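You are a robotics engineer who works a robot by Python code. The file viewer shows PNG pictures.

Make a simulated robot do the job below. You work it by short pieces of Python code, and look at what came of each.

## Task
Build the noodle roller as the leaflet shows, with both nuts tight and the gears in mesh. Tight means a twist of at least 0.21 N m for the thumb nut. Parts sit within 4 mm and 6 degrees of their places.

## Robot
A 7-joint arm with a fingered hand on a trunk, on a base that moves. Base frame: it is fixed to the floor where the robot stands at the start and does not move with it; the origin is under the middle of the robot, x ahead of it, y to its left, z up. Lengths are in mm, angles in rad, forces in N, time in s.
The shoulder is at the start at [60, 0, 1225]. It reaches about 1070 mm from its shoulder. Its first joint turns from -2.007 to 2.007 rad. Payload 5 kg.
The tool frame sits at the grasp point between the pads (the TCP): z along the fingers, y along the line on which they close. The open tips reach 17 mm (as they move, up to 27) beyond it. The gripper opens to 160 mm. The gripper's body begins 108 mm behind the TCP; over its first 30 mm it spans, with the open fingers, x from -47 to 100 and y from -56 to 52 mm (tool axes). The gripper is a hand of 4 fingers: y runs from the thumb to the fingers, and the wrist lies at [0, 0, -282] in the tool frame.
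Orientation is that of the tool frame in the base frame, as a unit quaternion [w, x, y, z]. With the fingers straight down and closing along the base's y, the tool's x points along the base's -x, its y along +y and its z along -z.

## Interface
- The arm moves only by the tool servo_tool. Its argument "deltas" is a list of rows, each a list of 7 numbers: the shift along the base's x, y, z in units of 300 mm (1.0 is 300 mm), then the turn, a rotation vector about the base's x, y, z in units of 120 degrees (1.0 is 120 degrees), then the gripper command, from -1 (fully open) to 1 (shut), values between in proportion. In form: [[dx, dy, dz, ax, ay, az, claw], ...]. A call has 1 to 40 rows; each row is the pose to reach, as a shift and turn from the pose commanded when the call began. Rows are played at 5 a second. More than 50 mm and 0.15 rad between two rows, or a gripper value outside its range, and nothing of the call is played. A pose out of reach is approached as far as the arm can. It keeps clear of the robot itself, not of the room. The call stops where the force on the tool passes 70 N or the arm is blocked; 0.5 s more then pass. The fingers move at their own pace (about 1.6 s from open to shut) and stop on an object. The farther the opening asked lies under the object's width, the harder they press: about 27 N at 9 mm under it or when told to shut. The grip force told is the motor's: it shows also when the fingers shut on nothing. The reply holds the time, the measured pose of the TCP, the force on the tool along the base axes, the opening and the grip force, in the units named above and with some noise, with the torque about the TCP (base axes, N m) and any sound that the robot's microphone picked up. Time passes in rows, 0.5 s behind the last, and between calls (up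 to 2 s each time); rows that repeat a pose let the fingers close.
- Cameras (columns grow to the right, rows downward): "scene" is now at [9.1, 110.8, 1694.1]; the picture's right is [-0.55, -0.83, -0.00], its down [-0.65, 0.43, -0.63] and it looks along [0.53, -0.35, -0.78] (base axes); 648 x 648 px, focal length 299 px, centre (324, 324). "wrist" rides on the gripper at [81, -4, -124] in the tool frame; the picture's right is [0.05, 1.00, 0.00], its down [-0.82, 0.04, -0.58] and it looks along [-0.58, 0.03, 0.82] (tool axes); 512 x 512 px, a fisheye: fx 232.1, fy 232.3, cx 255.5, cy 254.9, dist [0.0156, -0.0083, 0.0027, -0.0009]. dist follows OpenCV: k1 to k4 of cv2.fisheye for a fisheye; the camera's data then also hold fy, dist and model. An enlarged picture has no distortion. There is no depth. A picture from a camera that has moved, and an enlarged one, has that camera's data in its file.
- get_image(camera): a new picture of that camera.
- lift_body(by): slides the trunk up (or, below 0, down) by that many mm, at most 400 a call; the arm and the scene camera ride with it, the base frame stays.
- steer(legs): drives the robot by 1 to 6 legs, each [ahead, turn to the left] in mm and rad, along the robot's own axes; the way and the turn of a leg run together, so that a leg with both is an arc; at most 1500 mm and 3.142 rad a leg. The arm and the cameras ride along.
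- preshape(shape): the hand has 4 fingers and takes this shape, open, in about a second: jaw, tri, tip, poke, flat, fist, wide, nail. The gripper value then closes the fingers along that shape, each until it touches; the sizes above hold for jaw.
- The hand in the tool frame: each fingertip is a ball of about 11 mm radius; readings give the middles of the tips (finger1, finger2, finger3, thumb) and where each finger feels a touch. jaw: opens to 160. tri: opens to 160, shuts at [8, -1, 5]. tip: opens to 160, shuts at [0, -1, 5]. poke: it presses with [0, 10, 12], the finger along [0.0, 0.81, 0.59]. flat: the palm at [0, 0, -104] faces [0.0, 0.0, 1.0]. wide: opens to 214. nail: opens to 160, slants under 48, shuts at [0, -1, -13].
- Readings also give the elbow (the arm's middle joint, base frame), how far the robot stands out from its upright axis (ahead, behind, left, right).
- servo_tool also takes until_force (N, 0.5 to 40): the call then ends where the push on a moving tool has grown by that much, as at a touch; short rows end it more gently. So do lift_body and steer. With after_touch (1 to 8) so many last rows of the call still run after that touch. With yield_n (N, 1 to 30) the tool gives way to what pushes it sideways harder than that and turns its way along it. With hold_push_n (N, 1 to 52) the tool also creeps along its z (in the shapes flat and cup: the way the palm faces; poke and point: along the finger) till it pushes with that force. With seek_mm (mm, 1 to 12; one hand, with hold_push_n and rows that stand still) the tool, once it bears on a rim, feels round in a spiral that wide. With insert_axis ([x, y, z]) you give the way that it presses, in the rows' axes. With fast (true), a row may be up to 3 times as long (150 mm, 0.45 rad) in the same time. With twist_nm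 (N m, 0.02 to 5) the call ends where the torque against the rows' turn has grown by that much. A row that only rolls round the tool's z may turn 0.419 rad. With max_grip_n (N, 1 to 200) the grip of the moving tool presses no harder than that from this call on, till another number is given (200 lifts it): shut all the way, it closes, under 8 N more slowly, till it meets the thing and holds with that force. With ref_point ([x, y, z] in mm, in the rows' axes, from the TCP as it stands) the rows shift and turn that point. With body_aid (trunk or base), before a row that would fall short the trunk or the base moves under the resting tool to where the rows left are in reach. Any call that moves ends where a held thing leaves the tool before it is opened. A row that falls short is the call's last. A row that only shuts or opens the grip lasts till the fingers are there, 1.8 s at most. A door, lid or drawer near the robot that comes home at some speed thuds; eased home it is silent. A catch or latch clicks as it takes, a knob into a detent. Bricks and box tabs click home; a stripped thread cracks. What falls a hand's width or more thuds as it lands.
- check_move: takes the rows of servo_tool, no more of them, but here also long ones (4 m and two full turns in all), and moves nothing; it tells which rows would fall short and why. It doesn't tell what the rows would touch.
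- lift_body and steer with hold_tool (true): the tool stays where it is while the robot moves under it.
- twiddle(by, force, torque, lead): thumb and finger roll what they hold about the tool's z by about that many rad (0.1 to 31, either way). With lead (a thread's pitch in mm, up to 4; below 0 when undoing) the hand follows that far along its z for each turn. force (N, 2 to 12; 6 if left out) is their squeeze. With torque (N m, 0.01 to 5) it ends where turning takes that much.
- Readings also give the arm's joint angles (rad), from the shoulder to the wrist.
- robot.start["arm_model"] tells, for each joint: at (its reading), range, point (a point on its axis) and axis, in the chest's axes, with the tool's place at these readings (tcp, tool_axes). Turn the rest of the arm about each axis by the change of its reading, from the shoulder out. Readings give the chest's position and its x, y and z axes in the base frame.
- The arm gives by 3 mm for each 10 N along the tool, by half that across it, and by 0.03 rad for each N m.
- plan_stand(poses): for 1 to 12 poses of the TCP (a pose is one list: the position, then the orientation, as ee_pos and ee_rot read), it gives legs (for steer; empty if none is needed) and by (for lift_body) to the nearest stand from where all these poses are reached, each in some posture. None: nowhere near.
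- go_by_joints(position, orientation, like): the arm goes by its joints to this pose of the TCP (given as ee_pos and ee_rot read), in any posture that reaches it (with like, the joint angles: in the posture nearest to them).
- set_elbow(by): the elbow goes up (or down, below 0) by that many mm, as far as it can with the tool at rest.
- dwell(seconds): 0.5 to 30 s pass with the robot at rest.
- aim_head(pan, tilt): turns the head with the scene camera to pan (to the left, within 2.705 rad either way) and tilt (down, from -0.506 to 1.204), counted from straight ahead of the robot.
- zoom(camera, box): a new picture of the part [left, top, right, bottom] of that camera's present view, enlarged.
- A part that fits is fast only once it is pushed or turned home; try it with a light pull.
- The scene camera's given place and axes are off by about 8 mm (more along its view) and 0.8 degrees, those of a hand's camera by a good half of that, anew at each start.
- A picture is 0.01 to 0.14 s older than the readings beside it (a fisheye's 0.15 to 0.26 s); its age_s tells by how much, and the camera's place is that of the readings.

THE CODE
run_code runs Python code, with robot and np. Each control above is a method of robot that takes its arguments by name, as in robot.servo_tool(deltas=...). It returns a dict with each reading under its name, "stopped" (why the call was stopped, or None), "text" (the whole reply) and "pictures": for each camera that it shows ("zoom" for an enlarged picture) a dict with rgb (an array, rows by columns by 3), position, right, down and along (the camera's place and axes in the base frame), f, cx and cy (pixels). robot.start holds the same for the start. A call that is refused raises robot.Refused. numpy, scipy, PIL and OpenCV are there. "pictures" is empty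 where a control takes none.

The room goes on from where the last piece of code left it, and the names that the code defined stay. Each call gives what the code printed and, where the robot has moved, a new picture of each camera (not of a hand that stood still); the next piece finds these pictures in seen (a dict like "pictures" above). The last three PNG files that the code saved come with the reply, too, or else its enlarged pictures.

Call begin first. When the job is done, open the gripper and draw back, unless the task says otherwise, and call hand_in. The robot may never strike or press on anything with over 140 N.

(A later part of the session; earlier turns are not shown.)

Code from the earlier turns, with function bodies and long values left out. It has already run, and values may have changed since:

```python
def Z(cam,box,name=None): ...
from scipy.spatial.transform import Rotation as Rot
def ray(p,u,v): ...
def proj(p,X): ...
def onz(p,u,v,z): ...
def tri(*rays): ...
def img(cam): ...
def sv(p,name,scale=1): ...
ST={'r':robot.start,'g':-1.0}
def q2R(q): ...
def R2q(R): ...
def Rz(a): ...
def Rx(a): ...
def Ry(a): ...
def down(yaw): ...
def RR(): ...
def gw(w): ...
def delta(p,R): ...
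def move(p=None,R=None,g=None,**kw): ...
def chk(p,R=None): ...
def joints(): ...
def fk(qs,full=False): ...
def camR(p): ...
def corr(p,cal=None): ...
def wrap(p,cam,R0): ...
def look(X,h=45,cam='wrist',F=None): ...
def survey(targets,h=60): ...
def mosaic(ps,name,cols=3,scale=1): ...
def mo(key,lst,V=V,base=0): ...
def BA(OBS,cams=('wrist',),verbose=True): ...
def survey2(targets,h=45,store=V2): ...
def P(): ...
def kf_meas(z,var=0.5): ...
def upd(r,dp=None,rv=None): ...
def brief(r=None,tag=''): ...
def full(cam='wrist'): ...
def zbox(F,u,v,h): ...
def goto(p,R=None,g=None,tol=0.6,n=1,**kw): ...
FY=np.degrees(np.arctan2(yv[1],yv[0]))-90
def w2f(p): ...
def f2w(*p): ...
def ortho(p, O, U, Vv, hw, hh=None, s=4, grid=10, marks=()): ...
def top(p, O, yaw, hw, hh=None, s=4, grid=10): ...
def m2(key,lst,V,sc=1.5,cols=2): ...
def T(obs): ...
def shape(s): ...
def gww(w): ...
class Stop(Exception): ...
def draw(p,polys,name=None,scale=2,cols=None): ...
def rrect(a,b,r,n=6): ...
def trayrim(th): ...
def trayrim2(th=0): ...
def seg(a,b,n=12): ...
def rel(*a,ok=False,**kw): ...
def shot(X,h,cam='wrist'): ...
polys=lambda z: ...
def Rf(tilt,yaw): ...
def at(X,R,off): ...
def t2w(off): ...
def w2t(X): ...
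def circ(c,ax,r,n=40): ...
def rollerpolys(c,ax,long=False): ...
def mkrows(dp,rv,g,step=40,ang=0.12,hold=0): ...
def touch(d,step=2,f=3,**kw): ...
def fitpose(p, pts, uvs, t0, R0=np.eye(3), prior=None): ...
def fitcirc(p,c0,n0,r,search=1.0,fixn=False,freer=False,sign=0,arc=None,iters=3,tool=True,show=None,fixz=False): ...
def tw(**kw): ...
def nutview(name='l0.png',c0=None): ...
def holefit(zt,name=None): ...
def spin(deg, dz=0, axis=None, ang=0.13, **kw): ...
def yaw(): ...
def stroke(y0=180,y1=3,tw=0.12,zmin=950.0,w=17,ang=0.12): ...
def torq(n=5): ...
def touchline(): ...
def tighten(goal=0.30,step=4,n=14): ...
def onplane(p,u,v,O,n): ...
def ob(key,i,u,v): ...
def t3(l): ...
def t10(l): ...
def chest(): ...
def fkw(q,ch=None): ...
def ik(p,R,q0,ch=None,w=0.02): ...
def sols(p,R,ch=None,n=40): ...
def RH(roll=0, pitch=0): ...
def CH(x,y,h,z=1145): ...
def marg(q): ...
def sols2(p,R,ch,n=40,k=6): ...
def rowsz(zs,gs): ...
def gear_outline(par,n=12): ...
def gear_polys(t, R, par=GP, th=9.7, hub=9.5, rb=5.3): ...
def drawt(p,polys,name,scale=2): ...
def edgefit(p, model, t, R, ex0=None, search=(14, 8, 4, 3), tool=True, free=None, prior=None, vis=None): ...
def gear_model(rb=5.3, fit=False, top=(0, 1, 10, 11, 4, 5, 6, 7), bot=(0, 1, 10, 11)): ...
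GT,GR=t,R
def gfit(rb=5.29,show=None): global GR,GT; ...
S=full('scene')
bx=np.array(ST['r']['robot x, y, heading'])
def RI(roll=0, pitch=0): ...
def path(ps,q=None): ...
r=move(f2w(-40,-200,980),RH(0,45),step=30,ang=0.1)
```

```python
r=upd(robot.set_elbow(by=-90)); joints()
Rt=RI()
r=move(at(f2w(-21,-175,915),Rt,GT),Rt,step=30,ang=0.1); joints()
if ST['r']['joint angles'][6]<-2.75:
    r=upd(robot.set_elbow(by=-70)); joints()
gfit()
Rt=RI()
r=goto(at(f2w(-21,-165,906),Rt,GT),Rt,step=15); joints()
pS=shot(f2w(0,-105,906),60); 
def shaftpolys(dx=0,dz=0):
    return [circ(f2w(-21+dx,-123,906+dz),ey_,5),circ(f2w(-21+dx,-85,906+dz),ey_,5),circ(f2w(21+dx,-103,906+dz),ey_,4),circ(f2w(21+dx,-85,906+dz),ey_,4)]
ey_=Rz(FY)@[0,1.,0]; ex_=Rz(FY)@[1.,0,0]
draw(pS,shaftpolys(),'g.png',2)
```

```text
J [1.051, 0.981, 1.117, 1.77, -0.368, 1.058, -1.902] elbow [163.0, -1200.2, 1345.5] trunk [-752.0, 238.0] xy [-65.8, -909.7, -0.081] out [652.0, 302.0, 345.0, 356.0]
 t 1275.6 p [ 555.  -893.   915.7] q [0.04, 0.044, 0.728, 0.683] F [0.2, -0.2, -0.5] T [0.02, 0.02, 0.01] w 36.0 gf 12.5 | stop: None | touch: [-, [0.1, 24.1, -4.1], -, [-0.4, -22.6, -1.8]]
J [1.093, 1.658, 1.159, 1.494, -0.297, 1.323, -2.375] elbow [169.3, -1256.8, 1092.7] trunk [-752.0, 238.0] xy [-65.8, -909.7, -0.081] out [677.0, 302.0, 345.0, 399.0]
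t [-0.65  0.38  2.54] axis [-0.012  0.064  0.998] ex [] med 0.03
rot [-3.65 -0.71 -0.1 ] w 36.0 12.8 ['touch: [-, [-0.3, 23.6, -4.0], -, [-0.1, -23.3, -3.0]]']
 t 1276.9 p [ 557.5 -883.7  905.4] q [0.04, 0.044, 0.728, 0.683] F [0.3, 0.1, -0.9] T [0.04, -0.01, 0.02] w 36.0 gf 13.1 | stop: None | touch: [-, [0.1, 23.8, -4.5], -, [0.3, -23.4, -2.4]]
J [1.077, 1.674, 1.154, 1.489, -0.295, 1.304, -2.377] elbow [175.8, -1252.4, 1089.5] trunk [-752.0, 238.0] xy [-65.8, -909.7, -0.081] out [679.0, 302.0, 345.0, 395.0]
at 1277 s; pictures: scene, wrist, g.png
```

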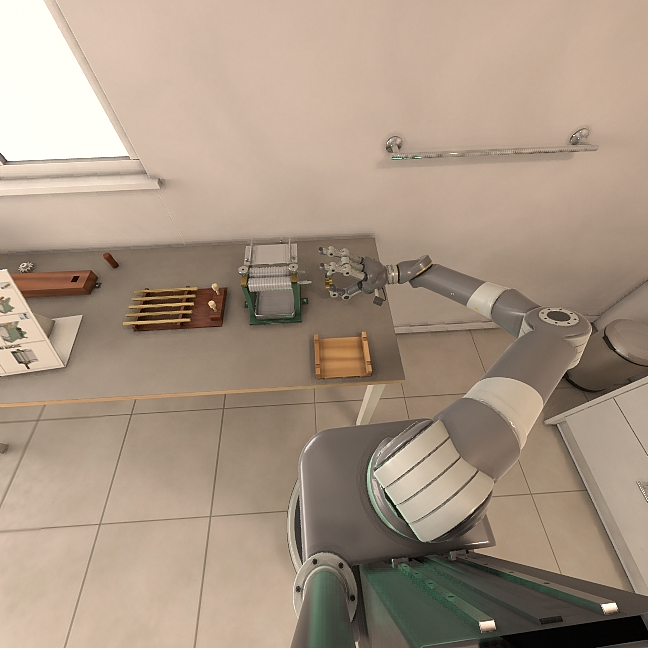

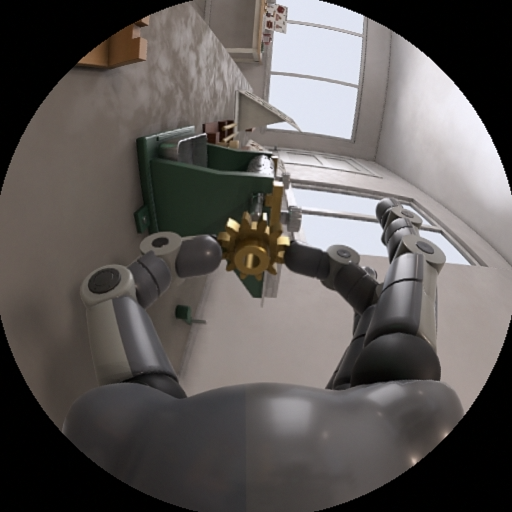

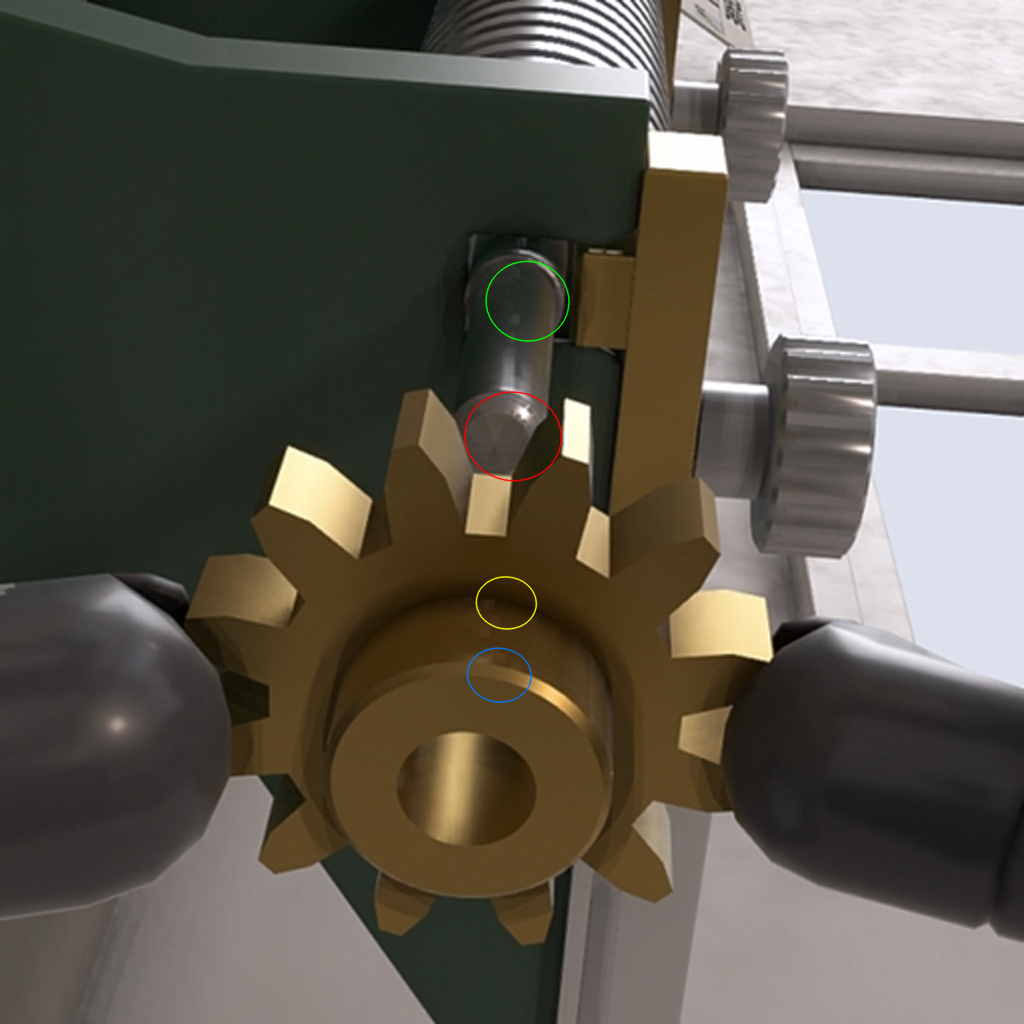

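```python
V=[]
for X in [(70,-160,906),(25,-160,906),(-21,-160,950)]:
    r=goto(at(f2w(*X),Rt,GT),Rt,step=20,n=0); upd(robot.dwell(seconds=0.5))
    V.append(shot(f2w(-5,-105,905),45))
ims=[draw(p,shaftpolys(0,-1),None,1.5) for p in V]
mosaic(ims,'m.png',2)
```

```text
t 1279.0 p [ 648.5 -889.4  905.6] q [0.04, 0.043, 0.729, 0.682] F [0.1, 0.2, -1.1] T [0.0, -0.01, -0.02] w 36.0 gf 13.2 | stop: None | touch: [-, [-1.4, 24.7, -3.9], -, [0.1, -22.2, -2.9]]
 t 1281.3 p [ 603.9 -884.   906.6] q [0.041, 0.044, 0.728, 0.683] F [-0.3, 0.5, -0.7] T [0.03, -0.03, -0.03] w 36.0 gf 13.3 | stop: None | touch: [-, [-0.9, 24.0, -3.1], -, [-0.1, -22.3, -2.5]]
 t 1283.8 p [ 558.3 -877.5  949.8] q [0.042, 0.043, 0.729, 0.682] F [-0.4, -1.0, -1.7] T [-0.07, 0.01, 0.0] w 36.0 gf 13.2 | stop: None | touch: [-, [-1.3, 23.5, -3.3], -, [0.4, -23.4, -2.2]]
at 1285 s; pictures: scene, wrist, m.png
```

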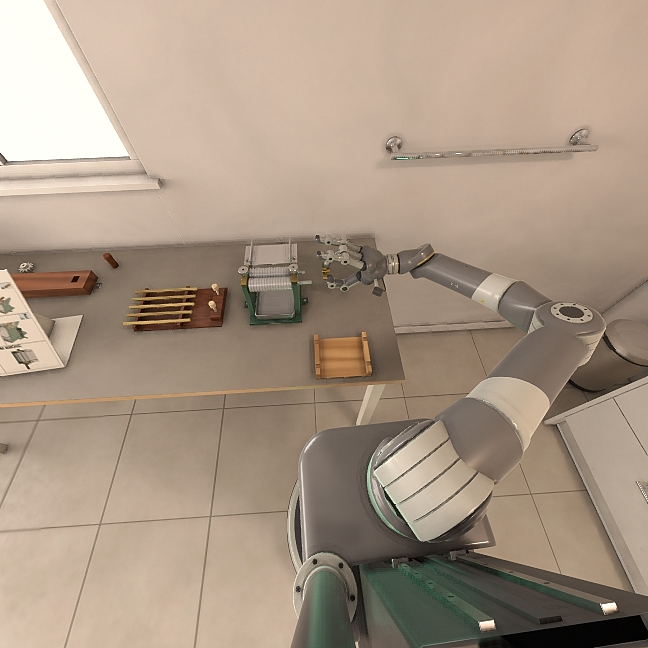

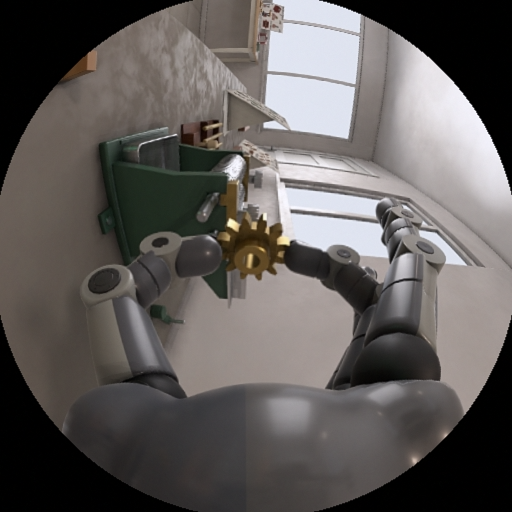

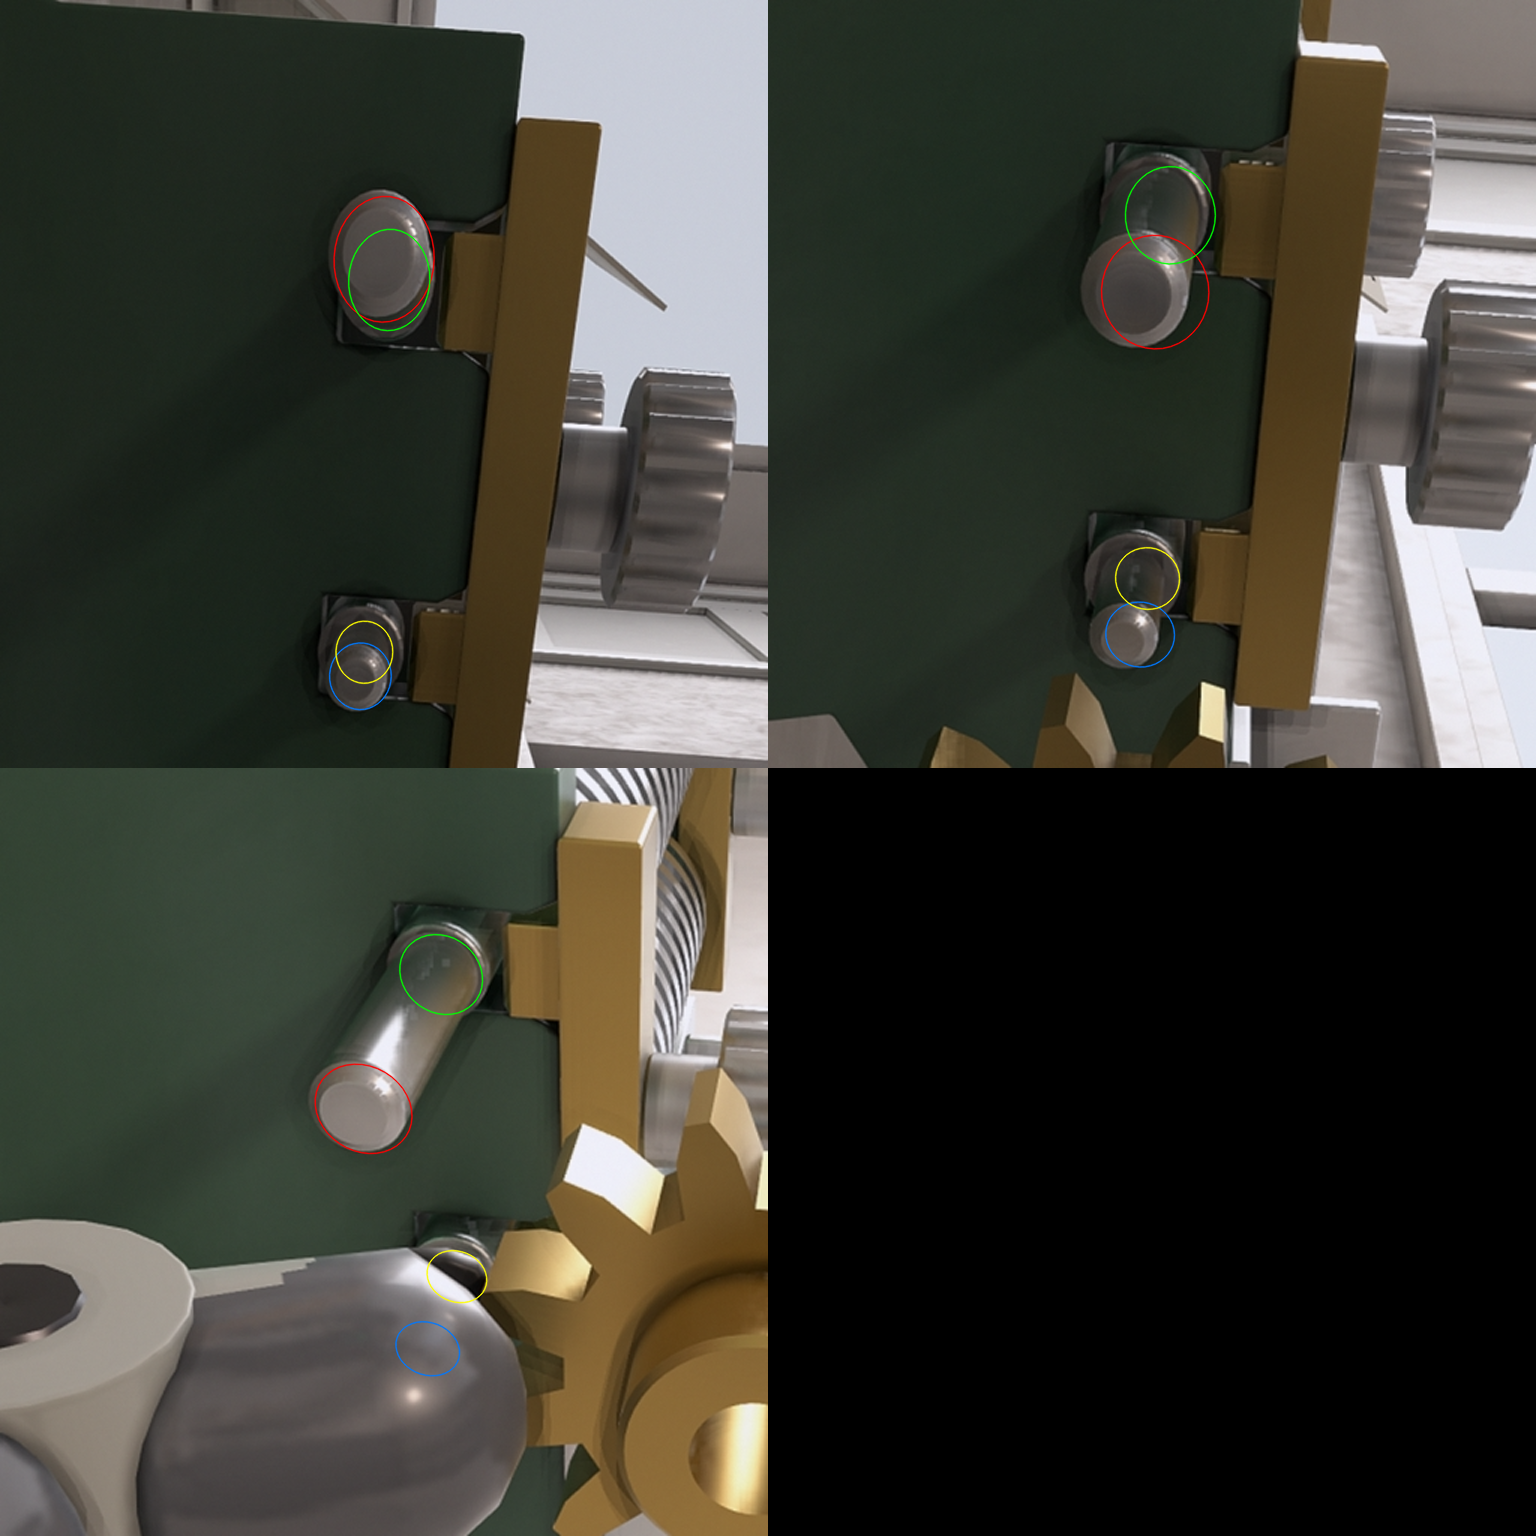

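```python
s=1.5
A=T([(V[0],381/s,256/s),(V[1],369/s,293/s),(V[2],354/s,345/s),(pS,496/2,440/2)]); print(A, w2f(A[0] if isinstance(A,tuple) else A))
B=T([(V[0],355/s,681/s),(V[1],355/s,641/s)]); print(B, w2f(B[0] if isinstance(B,tuple) else B))
for p,u,v in [(V[0],381/s,256/s),(V[1],369/s,293/s),(V[2],354/s,345/s),(pS,496/2,440/2)]:
    print(w2f(onplane(p,u,v,f2w(0,-124,0),ey_)).round(2))
r=goto(at(f2w(-21.3,-176,904.5),Rt,GT),Rt,step=15)
p=gfit(); Rt=RI()
pS=shot(f2w(-21,-105,905),30); draw(pS,shaftpolys(-0.3,-1.5),'g.png',2)
print(w2f(t2w(GT)))
```

```text
(array([ 563.809, -840.714,  904.268]), [0.5, 0.8, 0.2, 0.1]) [ -21.151 -124.439  904.268]
(array([ 608.465, -826.74 ,  903.851]), [0.6, 0.6]) [  21.296 -104.75   903.851]
[ -21.23 -124.    904.77]
[ -21.05 -124.    903.44]
[ -20.93 -124.    904.32]
[ -20.9  -124.    904.38]
 t 1286.7 p [ 555.9 -894.3  904.1] q [0.04, 0.043, 0.728, 0.683] F [0.5, 0.5, -0.7] T [0.04, 0.02, 0.01] w 36.0 gf 12.8 | stop: None | touch: [-, [-1.0, 24.0, -5.1], -, [-0.3, -22.6, -1.5]]
t [-0.69  0.36  2.54] axis [-0.012  0.063  0.998] ex [] med 0.04
rot [-3.61 -0.72 -0.09] w 36.0 12.7 ['touch: [-, [-1.2, 24.2, -3.8], -, [0.3, -22.9, -2.1]]']
[ -20.127 -176.958  905.419]
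at 1288 s; pictures: scene, wrist, g.png
```

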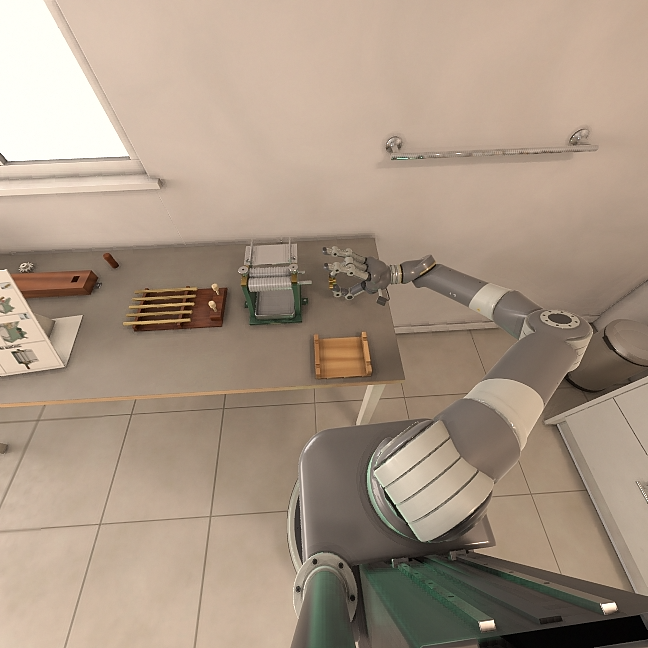

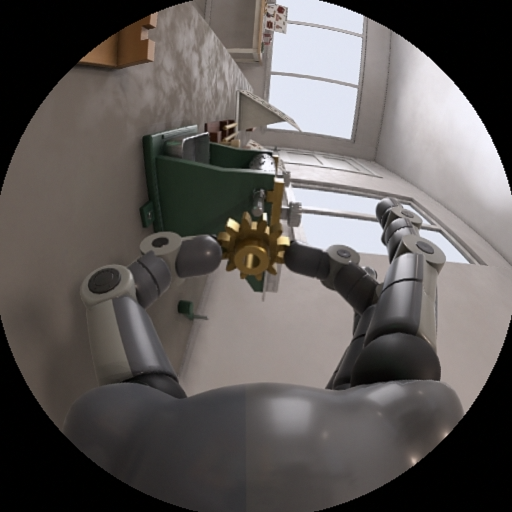

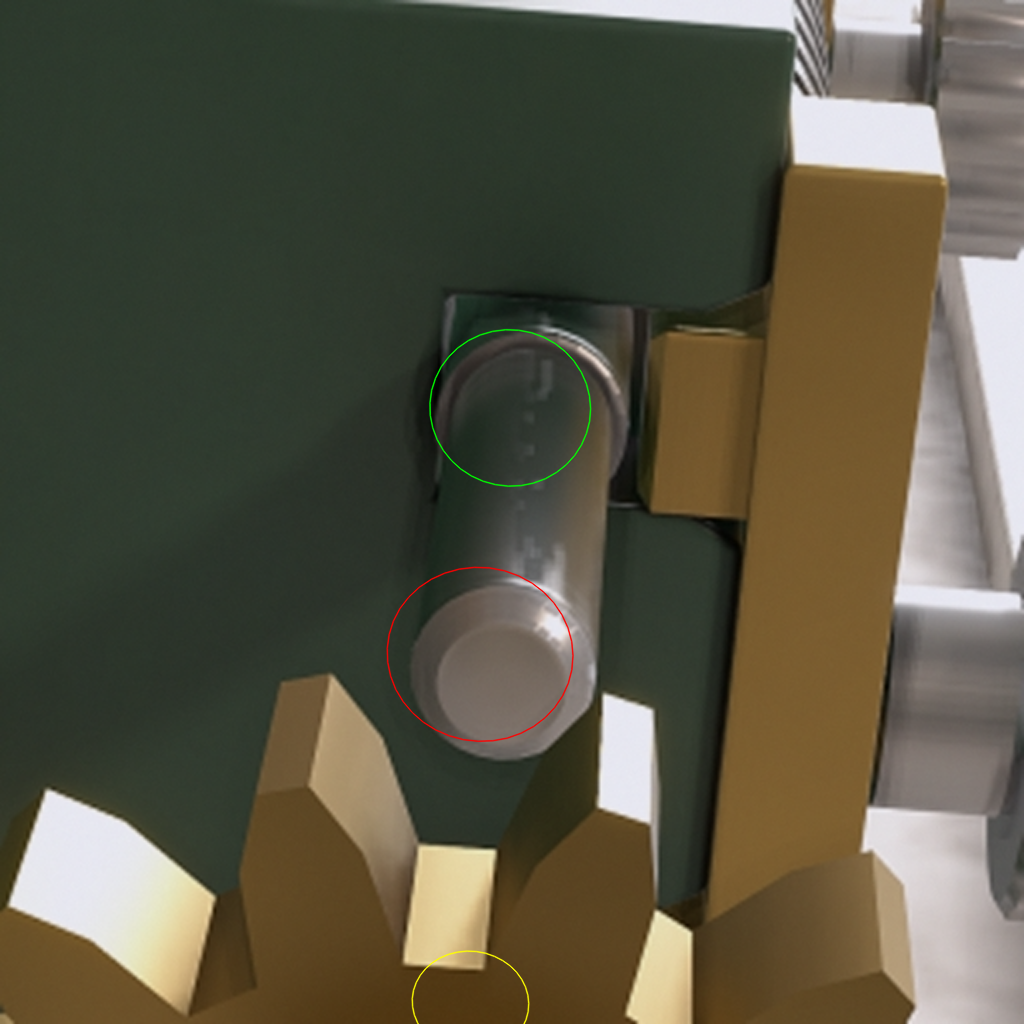

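```python
X=onplane(pS,502/2,684/2,f2w(0,-124.4,0),ey_); g_=corr(pS)['tR']@GT+corr(pS)['tp']
off=w2f(X)-w2f(g_); print(w2f(X),w2f(g_),off, 'axis in frame',Rz(-FY)@RR()@GR[:,2])
def fd(x,y,z): return Rz(FY)@np.array([x,y,z],float)
r=rel(fd(off[0],off[1]-6,off[2]),step=12,hold=1)
T0,F0=torq(3); print(T0,F0)
r=touch(fd(0,14,0),step=1.0,f=3)
print(w2f(t2w(GT))); gfit(show='g.png'); print(torq(3))
```

```text
[ -20.337 -124.4    905.877] [ -20.123 -176.959  905.418] [-0.214 52.559  0.459] axis in frame [-0.001  1.    -0.001]
 t 1289.2 p [ 563.8 -848.7  905.7] q [0.04, 0.043, 0.729, 0.682] F [0.7, -0.4, -1.1] T [-0.02, -0.01, 0.02] w 36.0 gf 12.8 | stop: None | touch: [-, [-1.2, 24.3, -4.3], -, [0.5, -22.8, -2.1]]
[0.003 0.013 0.003] [-0.333  0.333 -1.067]
 t 1293.6 p [ 563.8 -839.3  904.4] q [0.04, 0.043, 0.729, 0.682] F [-0.4, -0.8, -2.0] T [-0.02, -0.01, -0.01] w 36.3 gf 12.3 | stop: stopped in row 12: the force on the tool changed by as much as was asked; the commanded pose now lies on the row's line, as far along as the tool got | touch: [-, [-0.6, 23.8, -4.0], -, [0.0, -22.8, -1.7]] ; stopped in row 12: the force on the tool changed by as much as was asked; the commanded pose now lies on the row's line, as far along as the tool got
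[ -20.687 -120.467  904.591]
t [-0.61  0.39  2.37] axis [-0.009  0.058  0.998] ex [] med 0.2
rot [-3.34 -0.51 -0.08] w 36.3 12.9 ['touch: [-, [0.8, 23.8, -3.7], -, [0.0, -22.8, -1.6]]']
(array([ 0.01 ,  0.007, -0.017]), array([-0.1  , -0.433, -2.533]))
at 1296 s; pictures: scene, wrist, g.png
```

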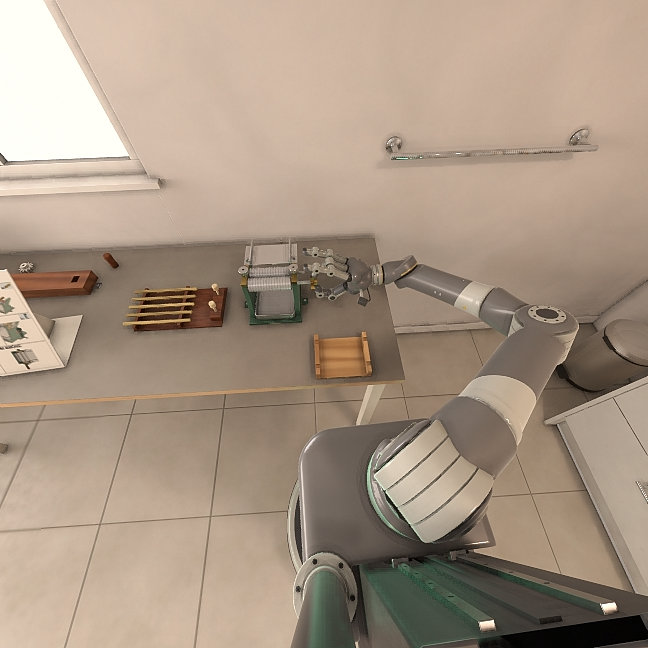

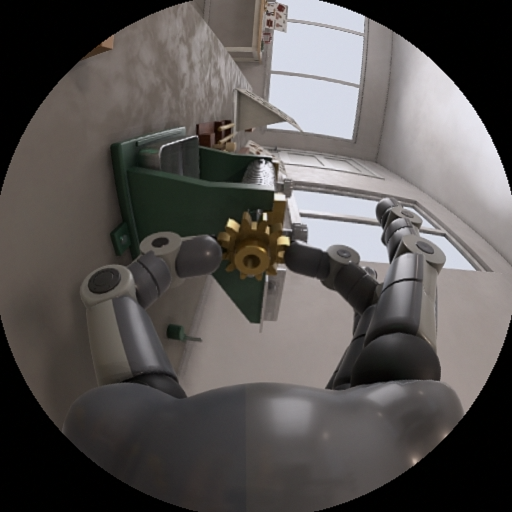

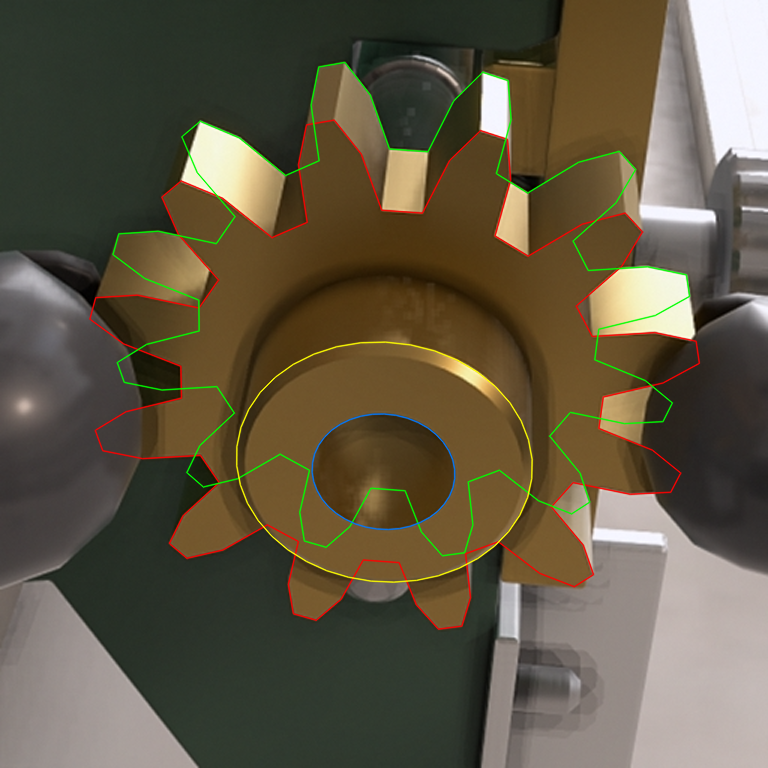

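```python
def ff(n=3):
    T_,F_=torq(n); F_=Rz(-FY)@(F_-F0); T_=Rz(-FY)@(T_-T0); return F_.round(2),T_.round(3)
F0=np.array([-0.1,0.1,-1.1]);T0=np.zeros(3)
r=rel((0,0,-0.6),hold=1,q=True); print(ff())
for i in range(3):
    r=touch(fd(0,6,0),step=1.0,f=4,q=True); print(w2f(t2w(GT)).round(1),ff())
    if r['stopped']: break
gfit(show='g.png')
```

```text
(array([-0.35, -0.65, -1.  ]), array([ 0.018, -0.008, -0.02 ]))
[ -21.  -115.6  904.1] (array([ 0.2 , -0.75, -1.57]), array([0.013, 0.005, 0.01 ]))
[ -20.6 -109.8  904.5] (array([-0.04,  0.06, -0.23]), array([ 0.019,  0.013, -0.01 ]))
[ -20.8 -103.7  904.4] (array([-0.01, -0.17, -2.27]), array([ 0.024, -0.007,  0.033]))
t [-0.64  0.29  2.44] axis [-0.013  0.06   0.998] ex [] med 0.23
rot [-3.45 -0.72 -0.07] w 36.1 13.1 ['touch: [-, [0.2, 24.3, -3.9], -, [-0.2, -22.8, -2.7]]']
at 1308 s; pictures: scene, wrist, g.png
```

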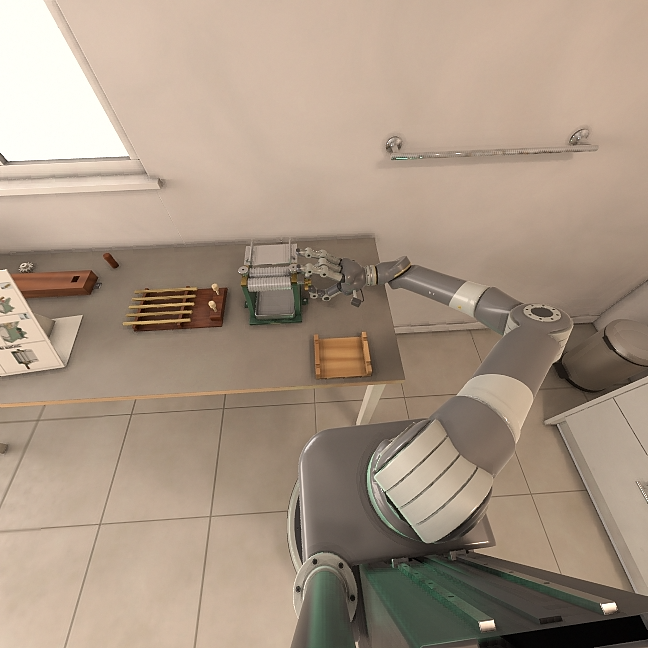

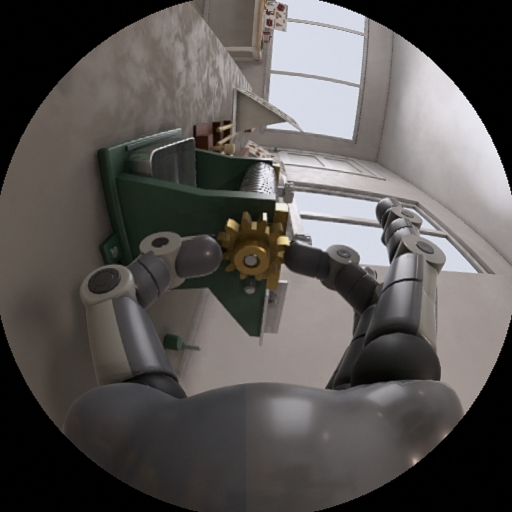

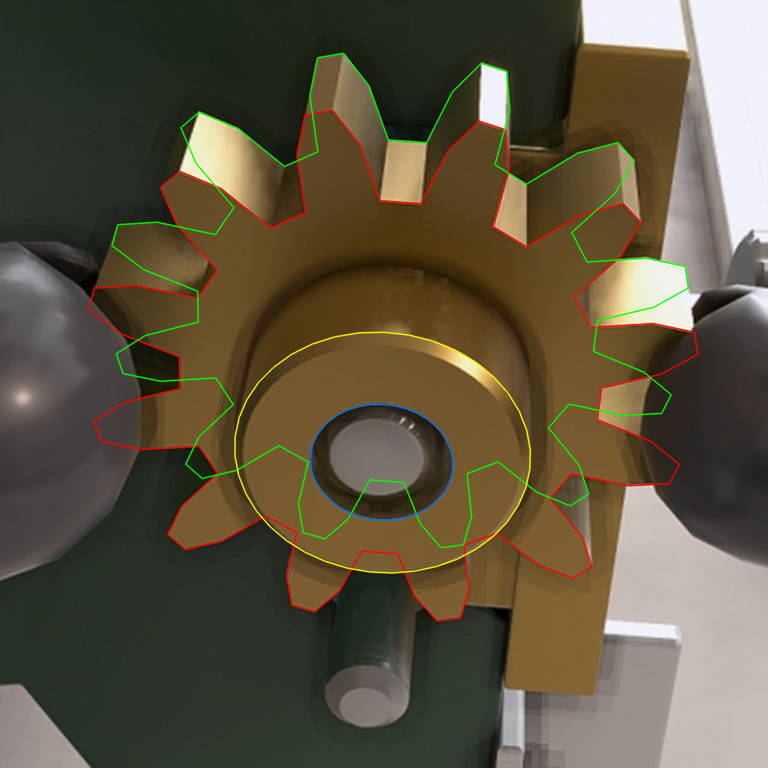

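```python
r=rel((0,0,-0.5),hold=1,q=True)
for i in range(5):
    r=touch(fd(0,5,0),step=1.0,f=4,q=True); print(w2f(t2w(GT)).round(1),ff())
    if r['stopped']: break
gfit(show='g.png')
S=full('scene'); z=look(f2w(0,-90,910),22,'scene',S); sv(z,'z.png',1.3)
```

```text
[-20.9 -98.3 904.2] (array([ 0.4 ,  0.25, -0.5 ]), array([ 0.   , -0.003,  0.017]))
 t 1313.0 p [ 568.7 -813.5  904.1] q [0.04, 0.043, 0.728, 0.683] F [-2.5, -0.2, -0.2] T [-0.02, 0.04, 0.0] w 36.1 gf 12.9 | stop: stopped in row 5: the force on the tool changed by as much as was asked; the commanded pose now lies on the row's line, as far along as the tool got | touch: [-, [0.5, 24.3, -4.6], -, [0.3, -23.1, -2.5]] ; stopped in row 5: the force on the tool changed by as much as was asked; the commanded pose now lies on the row's line, as far along as the tool got
[-19.2 -94.4 904.2] (array([-0.92,  0.38,  0.27]), array([ 0.014, -0.005,  0.023]))
t [-0.58  0.4   2.42] axis [-0.013  0.059  0.998] ex [] med 0.23
rot [-3.35 -0.75 -0.06] w 36.1 13.1 ['touch: [-, [0.2, 24.0, -3.6], -, [0.4, -23.0, -1.5]]']
at 1315 s; pictures: scene, wrist, g.png, z.png
```

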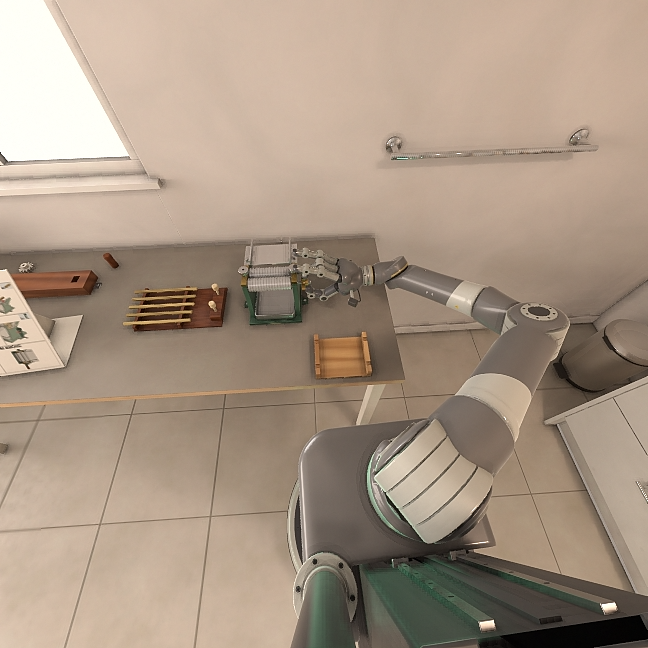

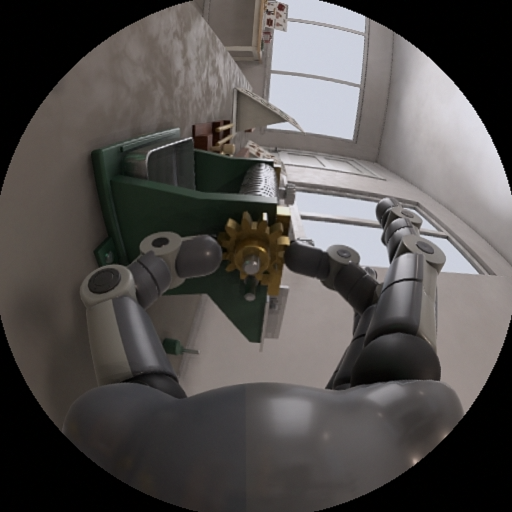

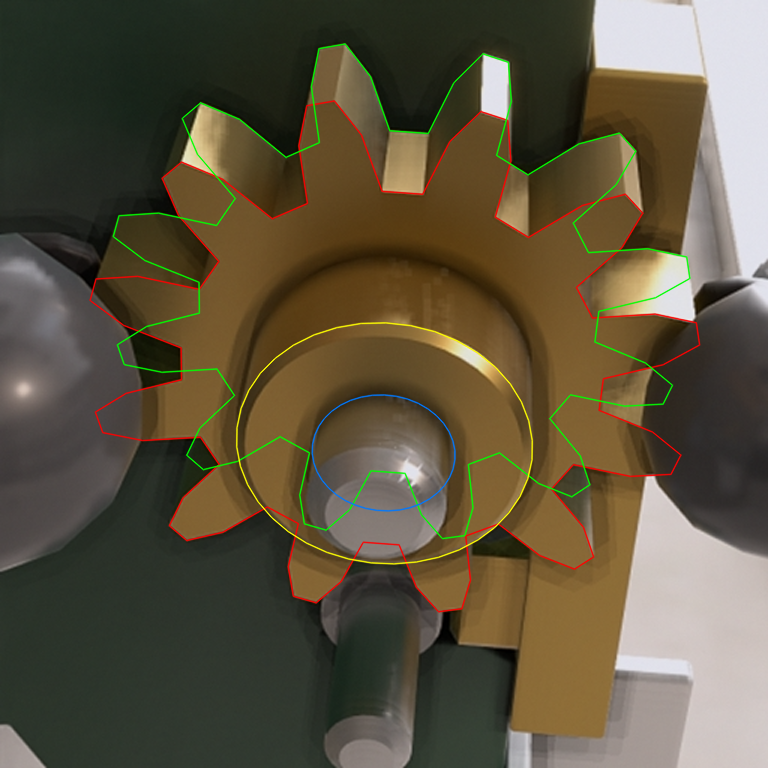

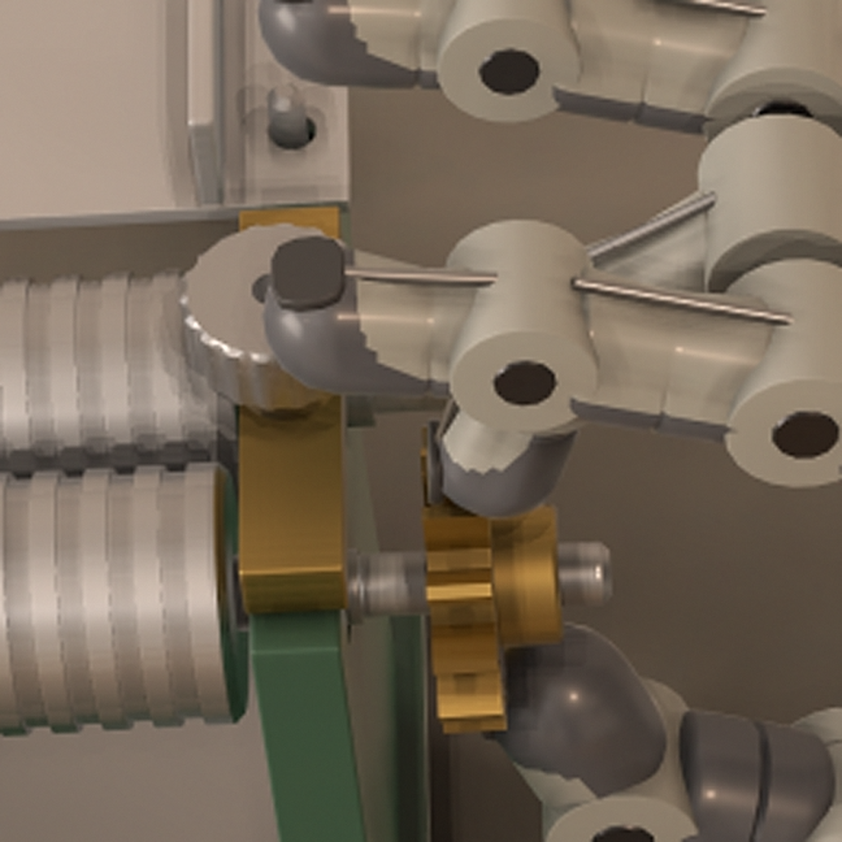

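```python
r=rel(fd(-0.4,0,0),hold=1,q=True)
for i in range(4):
    r=touch(fd(0,4,0),step=1.0,f=6,q=True); f_,t_=ff(); print(w2f(t2w(GT)).round(1),f_,t_)
    if r['stopped'] or f_[1]<-3: break
    r=rel(fd(0.12*f_[0],0,0.12*f_[2]),q=True)
gfit(show='g.png')
S=full('scene'); z=look(f2w(0,-90,910),22,'scene',S); sv(z,'z.png',1.3)
```

```text
[-20.8 -90.  904.2] [ 0.5  -0.51  0.83] [ 0.017 -0.004  0.01 ]
[-20.9 -85.6 904.3] [-0.34 -0.21  1.17] [ 0.011 -0.005 -0.01 ]
[-21.5 -81.9 904.5] [ 1.41 -2.77  0.33] [0.006 0.004 0.007]
 t 1326.2 p [ 568.  -801.7  904.7] q [0.041, 0.044, 0.729, 0.682] F [-0.4, -1.7, 0.6] T [-0.04, 0.05, 0.03] w 36.8 gf 13.4 | stop: stopped in row 4: the force on the tool changed by as much as was asked; the commanded pose now lies on the row's line, as far along as the tool got | touch: [-, [-0.8, 22.7, -4.3], -, [-0.3, -24.3, -2.3]] ; heard: snap ; stopped in row 4: the force on the tool changed by as much as was asked; the commanded pose now lies on the row's line, as far along as the tool got
[-21.5 -82.8 904.9] [-0.   -1.24  1.3 ] [-0.013 -0.005  0.017]
t [-0.63 -0.09  2.2 ] axis [-0.017  0.067  0.998] ex [] med 0.23
rot [-3.84 -0.99  0.  ] w 36.8 13.0 ['touch: [-, [0.3, 22.7, -4.8], -, [-1.1, -23.5, -2.3]]']
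at 1328 s; pictures: scene, wrist, g.png, z.png
```

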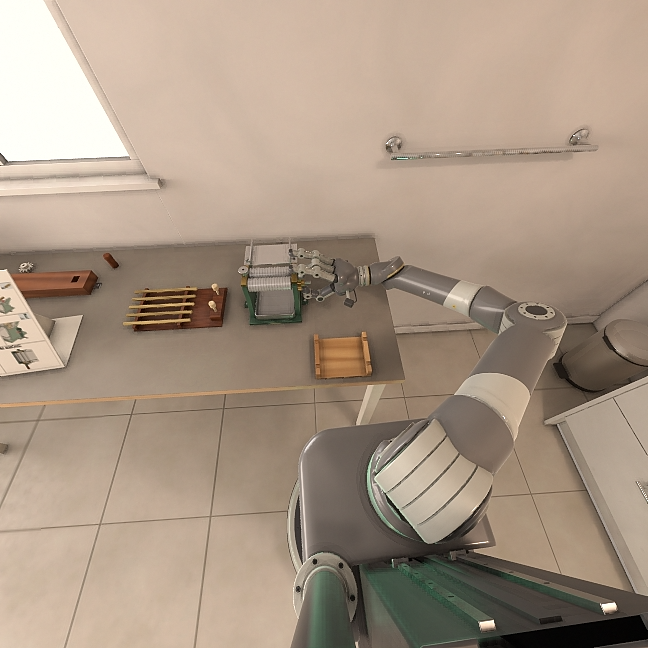

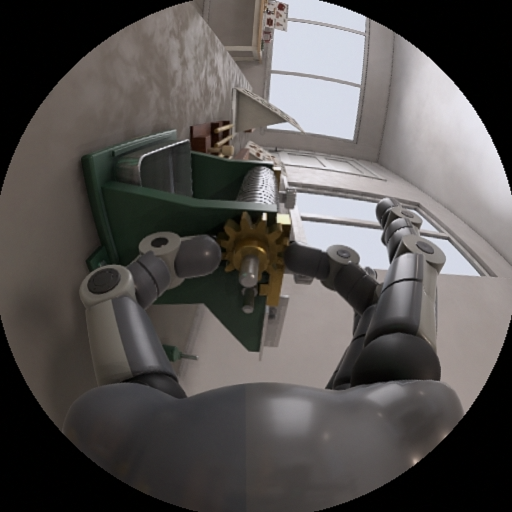

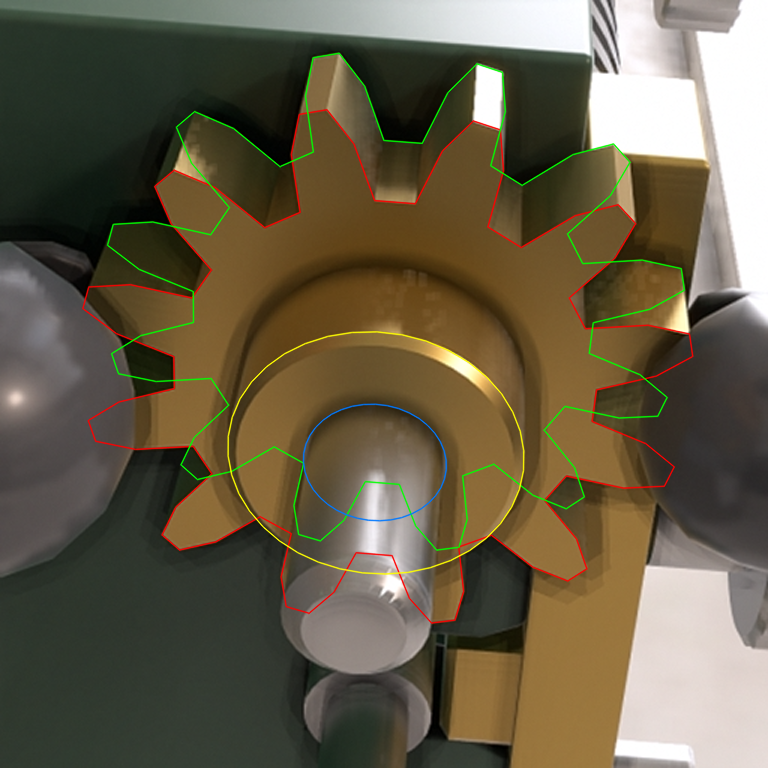

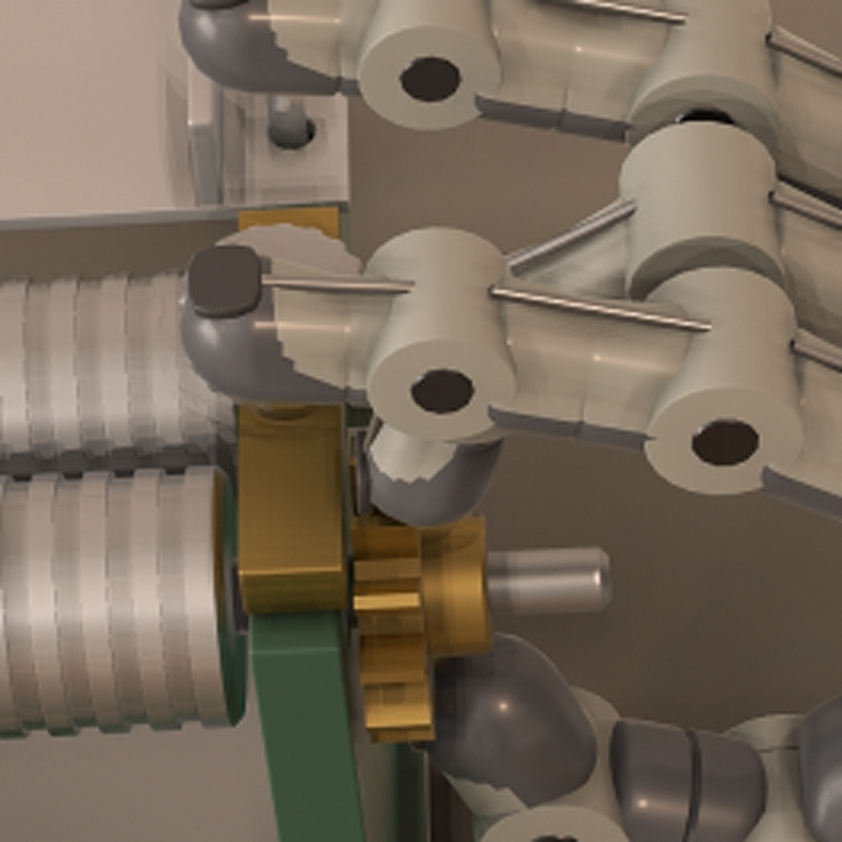

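```python
r=rel(fd(0,-0.5,0.2),hold=1,q=True); print(ff())
for i in range(4):
    r=rel(fd(0,-1.0,0),hold=1,q=True,ok=True); f_,t_=ff(2); print(w2f(t2w(GT)).round(1),f_,touchline())
    if f_[1]>2.5: break
gfit()
S=full('scene'); z=look(f2w(0,-90,910),22,'scene',S); sv(z,'z.png',1.3)
```

```text
(array([-0.72, -2.72, -1.07]), array([ 0.046, -0.014, -0.007]))
[-21.2 -84.4 904.5] [0.15 0.78 0.5 ] ['touch: [-, [-0.2, 23.0, -3.1], -, [0.6, -24.4, -0.8]]']
[-21.  -85.2 904.7] [ 0.23  1.29 -1.45] ['touch: [-, [-0.1, 22.7, -2.2], -, [-0.5, -23.8, -0.3]]']
[-21.1 -85.9 904.8] [0.86 0.72 1.1 ] ['touch: [-, [0.3, 23.1, -3.5], -, [-0.3, -23.4, -0.9]]']
[-21.  -86.8 904.9] [-0.3   0.77 -2.  ] ['touch: [-, [-0.2, 22.8, -3.5], -, [-0.4, -23.7, -1.5]]']
t [-0.62 -0.47  3.06] axis [-0.017  0.065  0.998] ex [] med 0.2
rot [-3.75 -0.95 -0.  ] w 35.0 13.5 ['touch: [-, [0.0, 23.5, -3.6], -, [-0.1, -24.5, -1.0]]']
at 1337 s; pictures: scene, wrist, z.png
```

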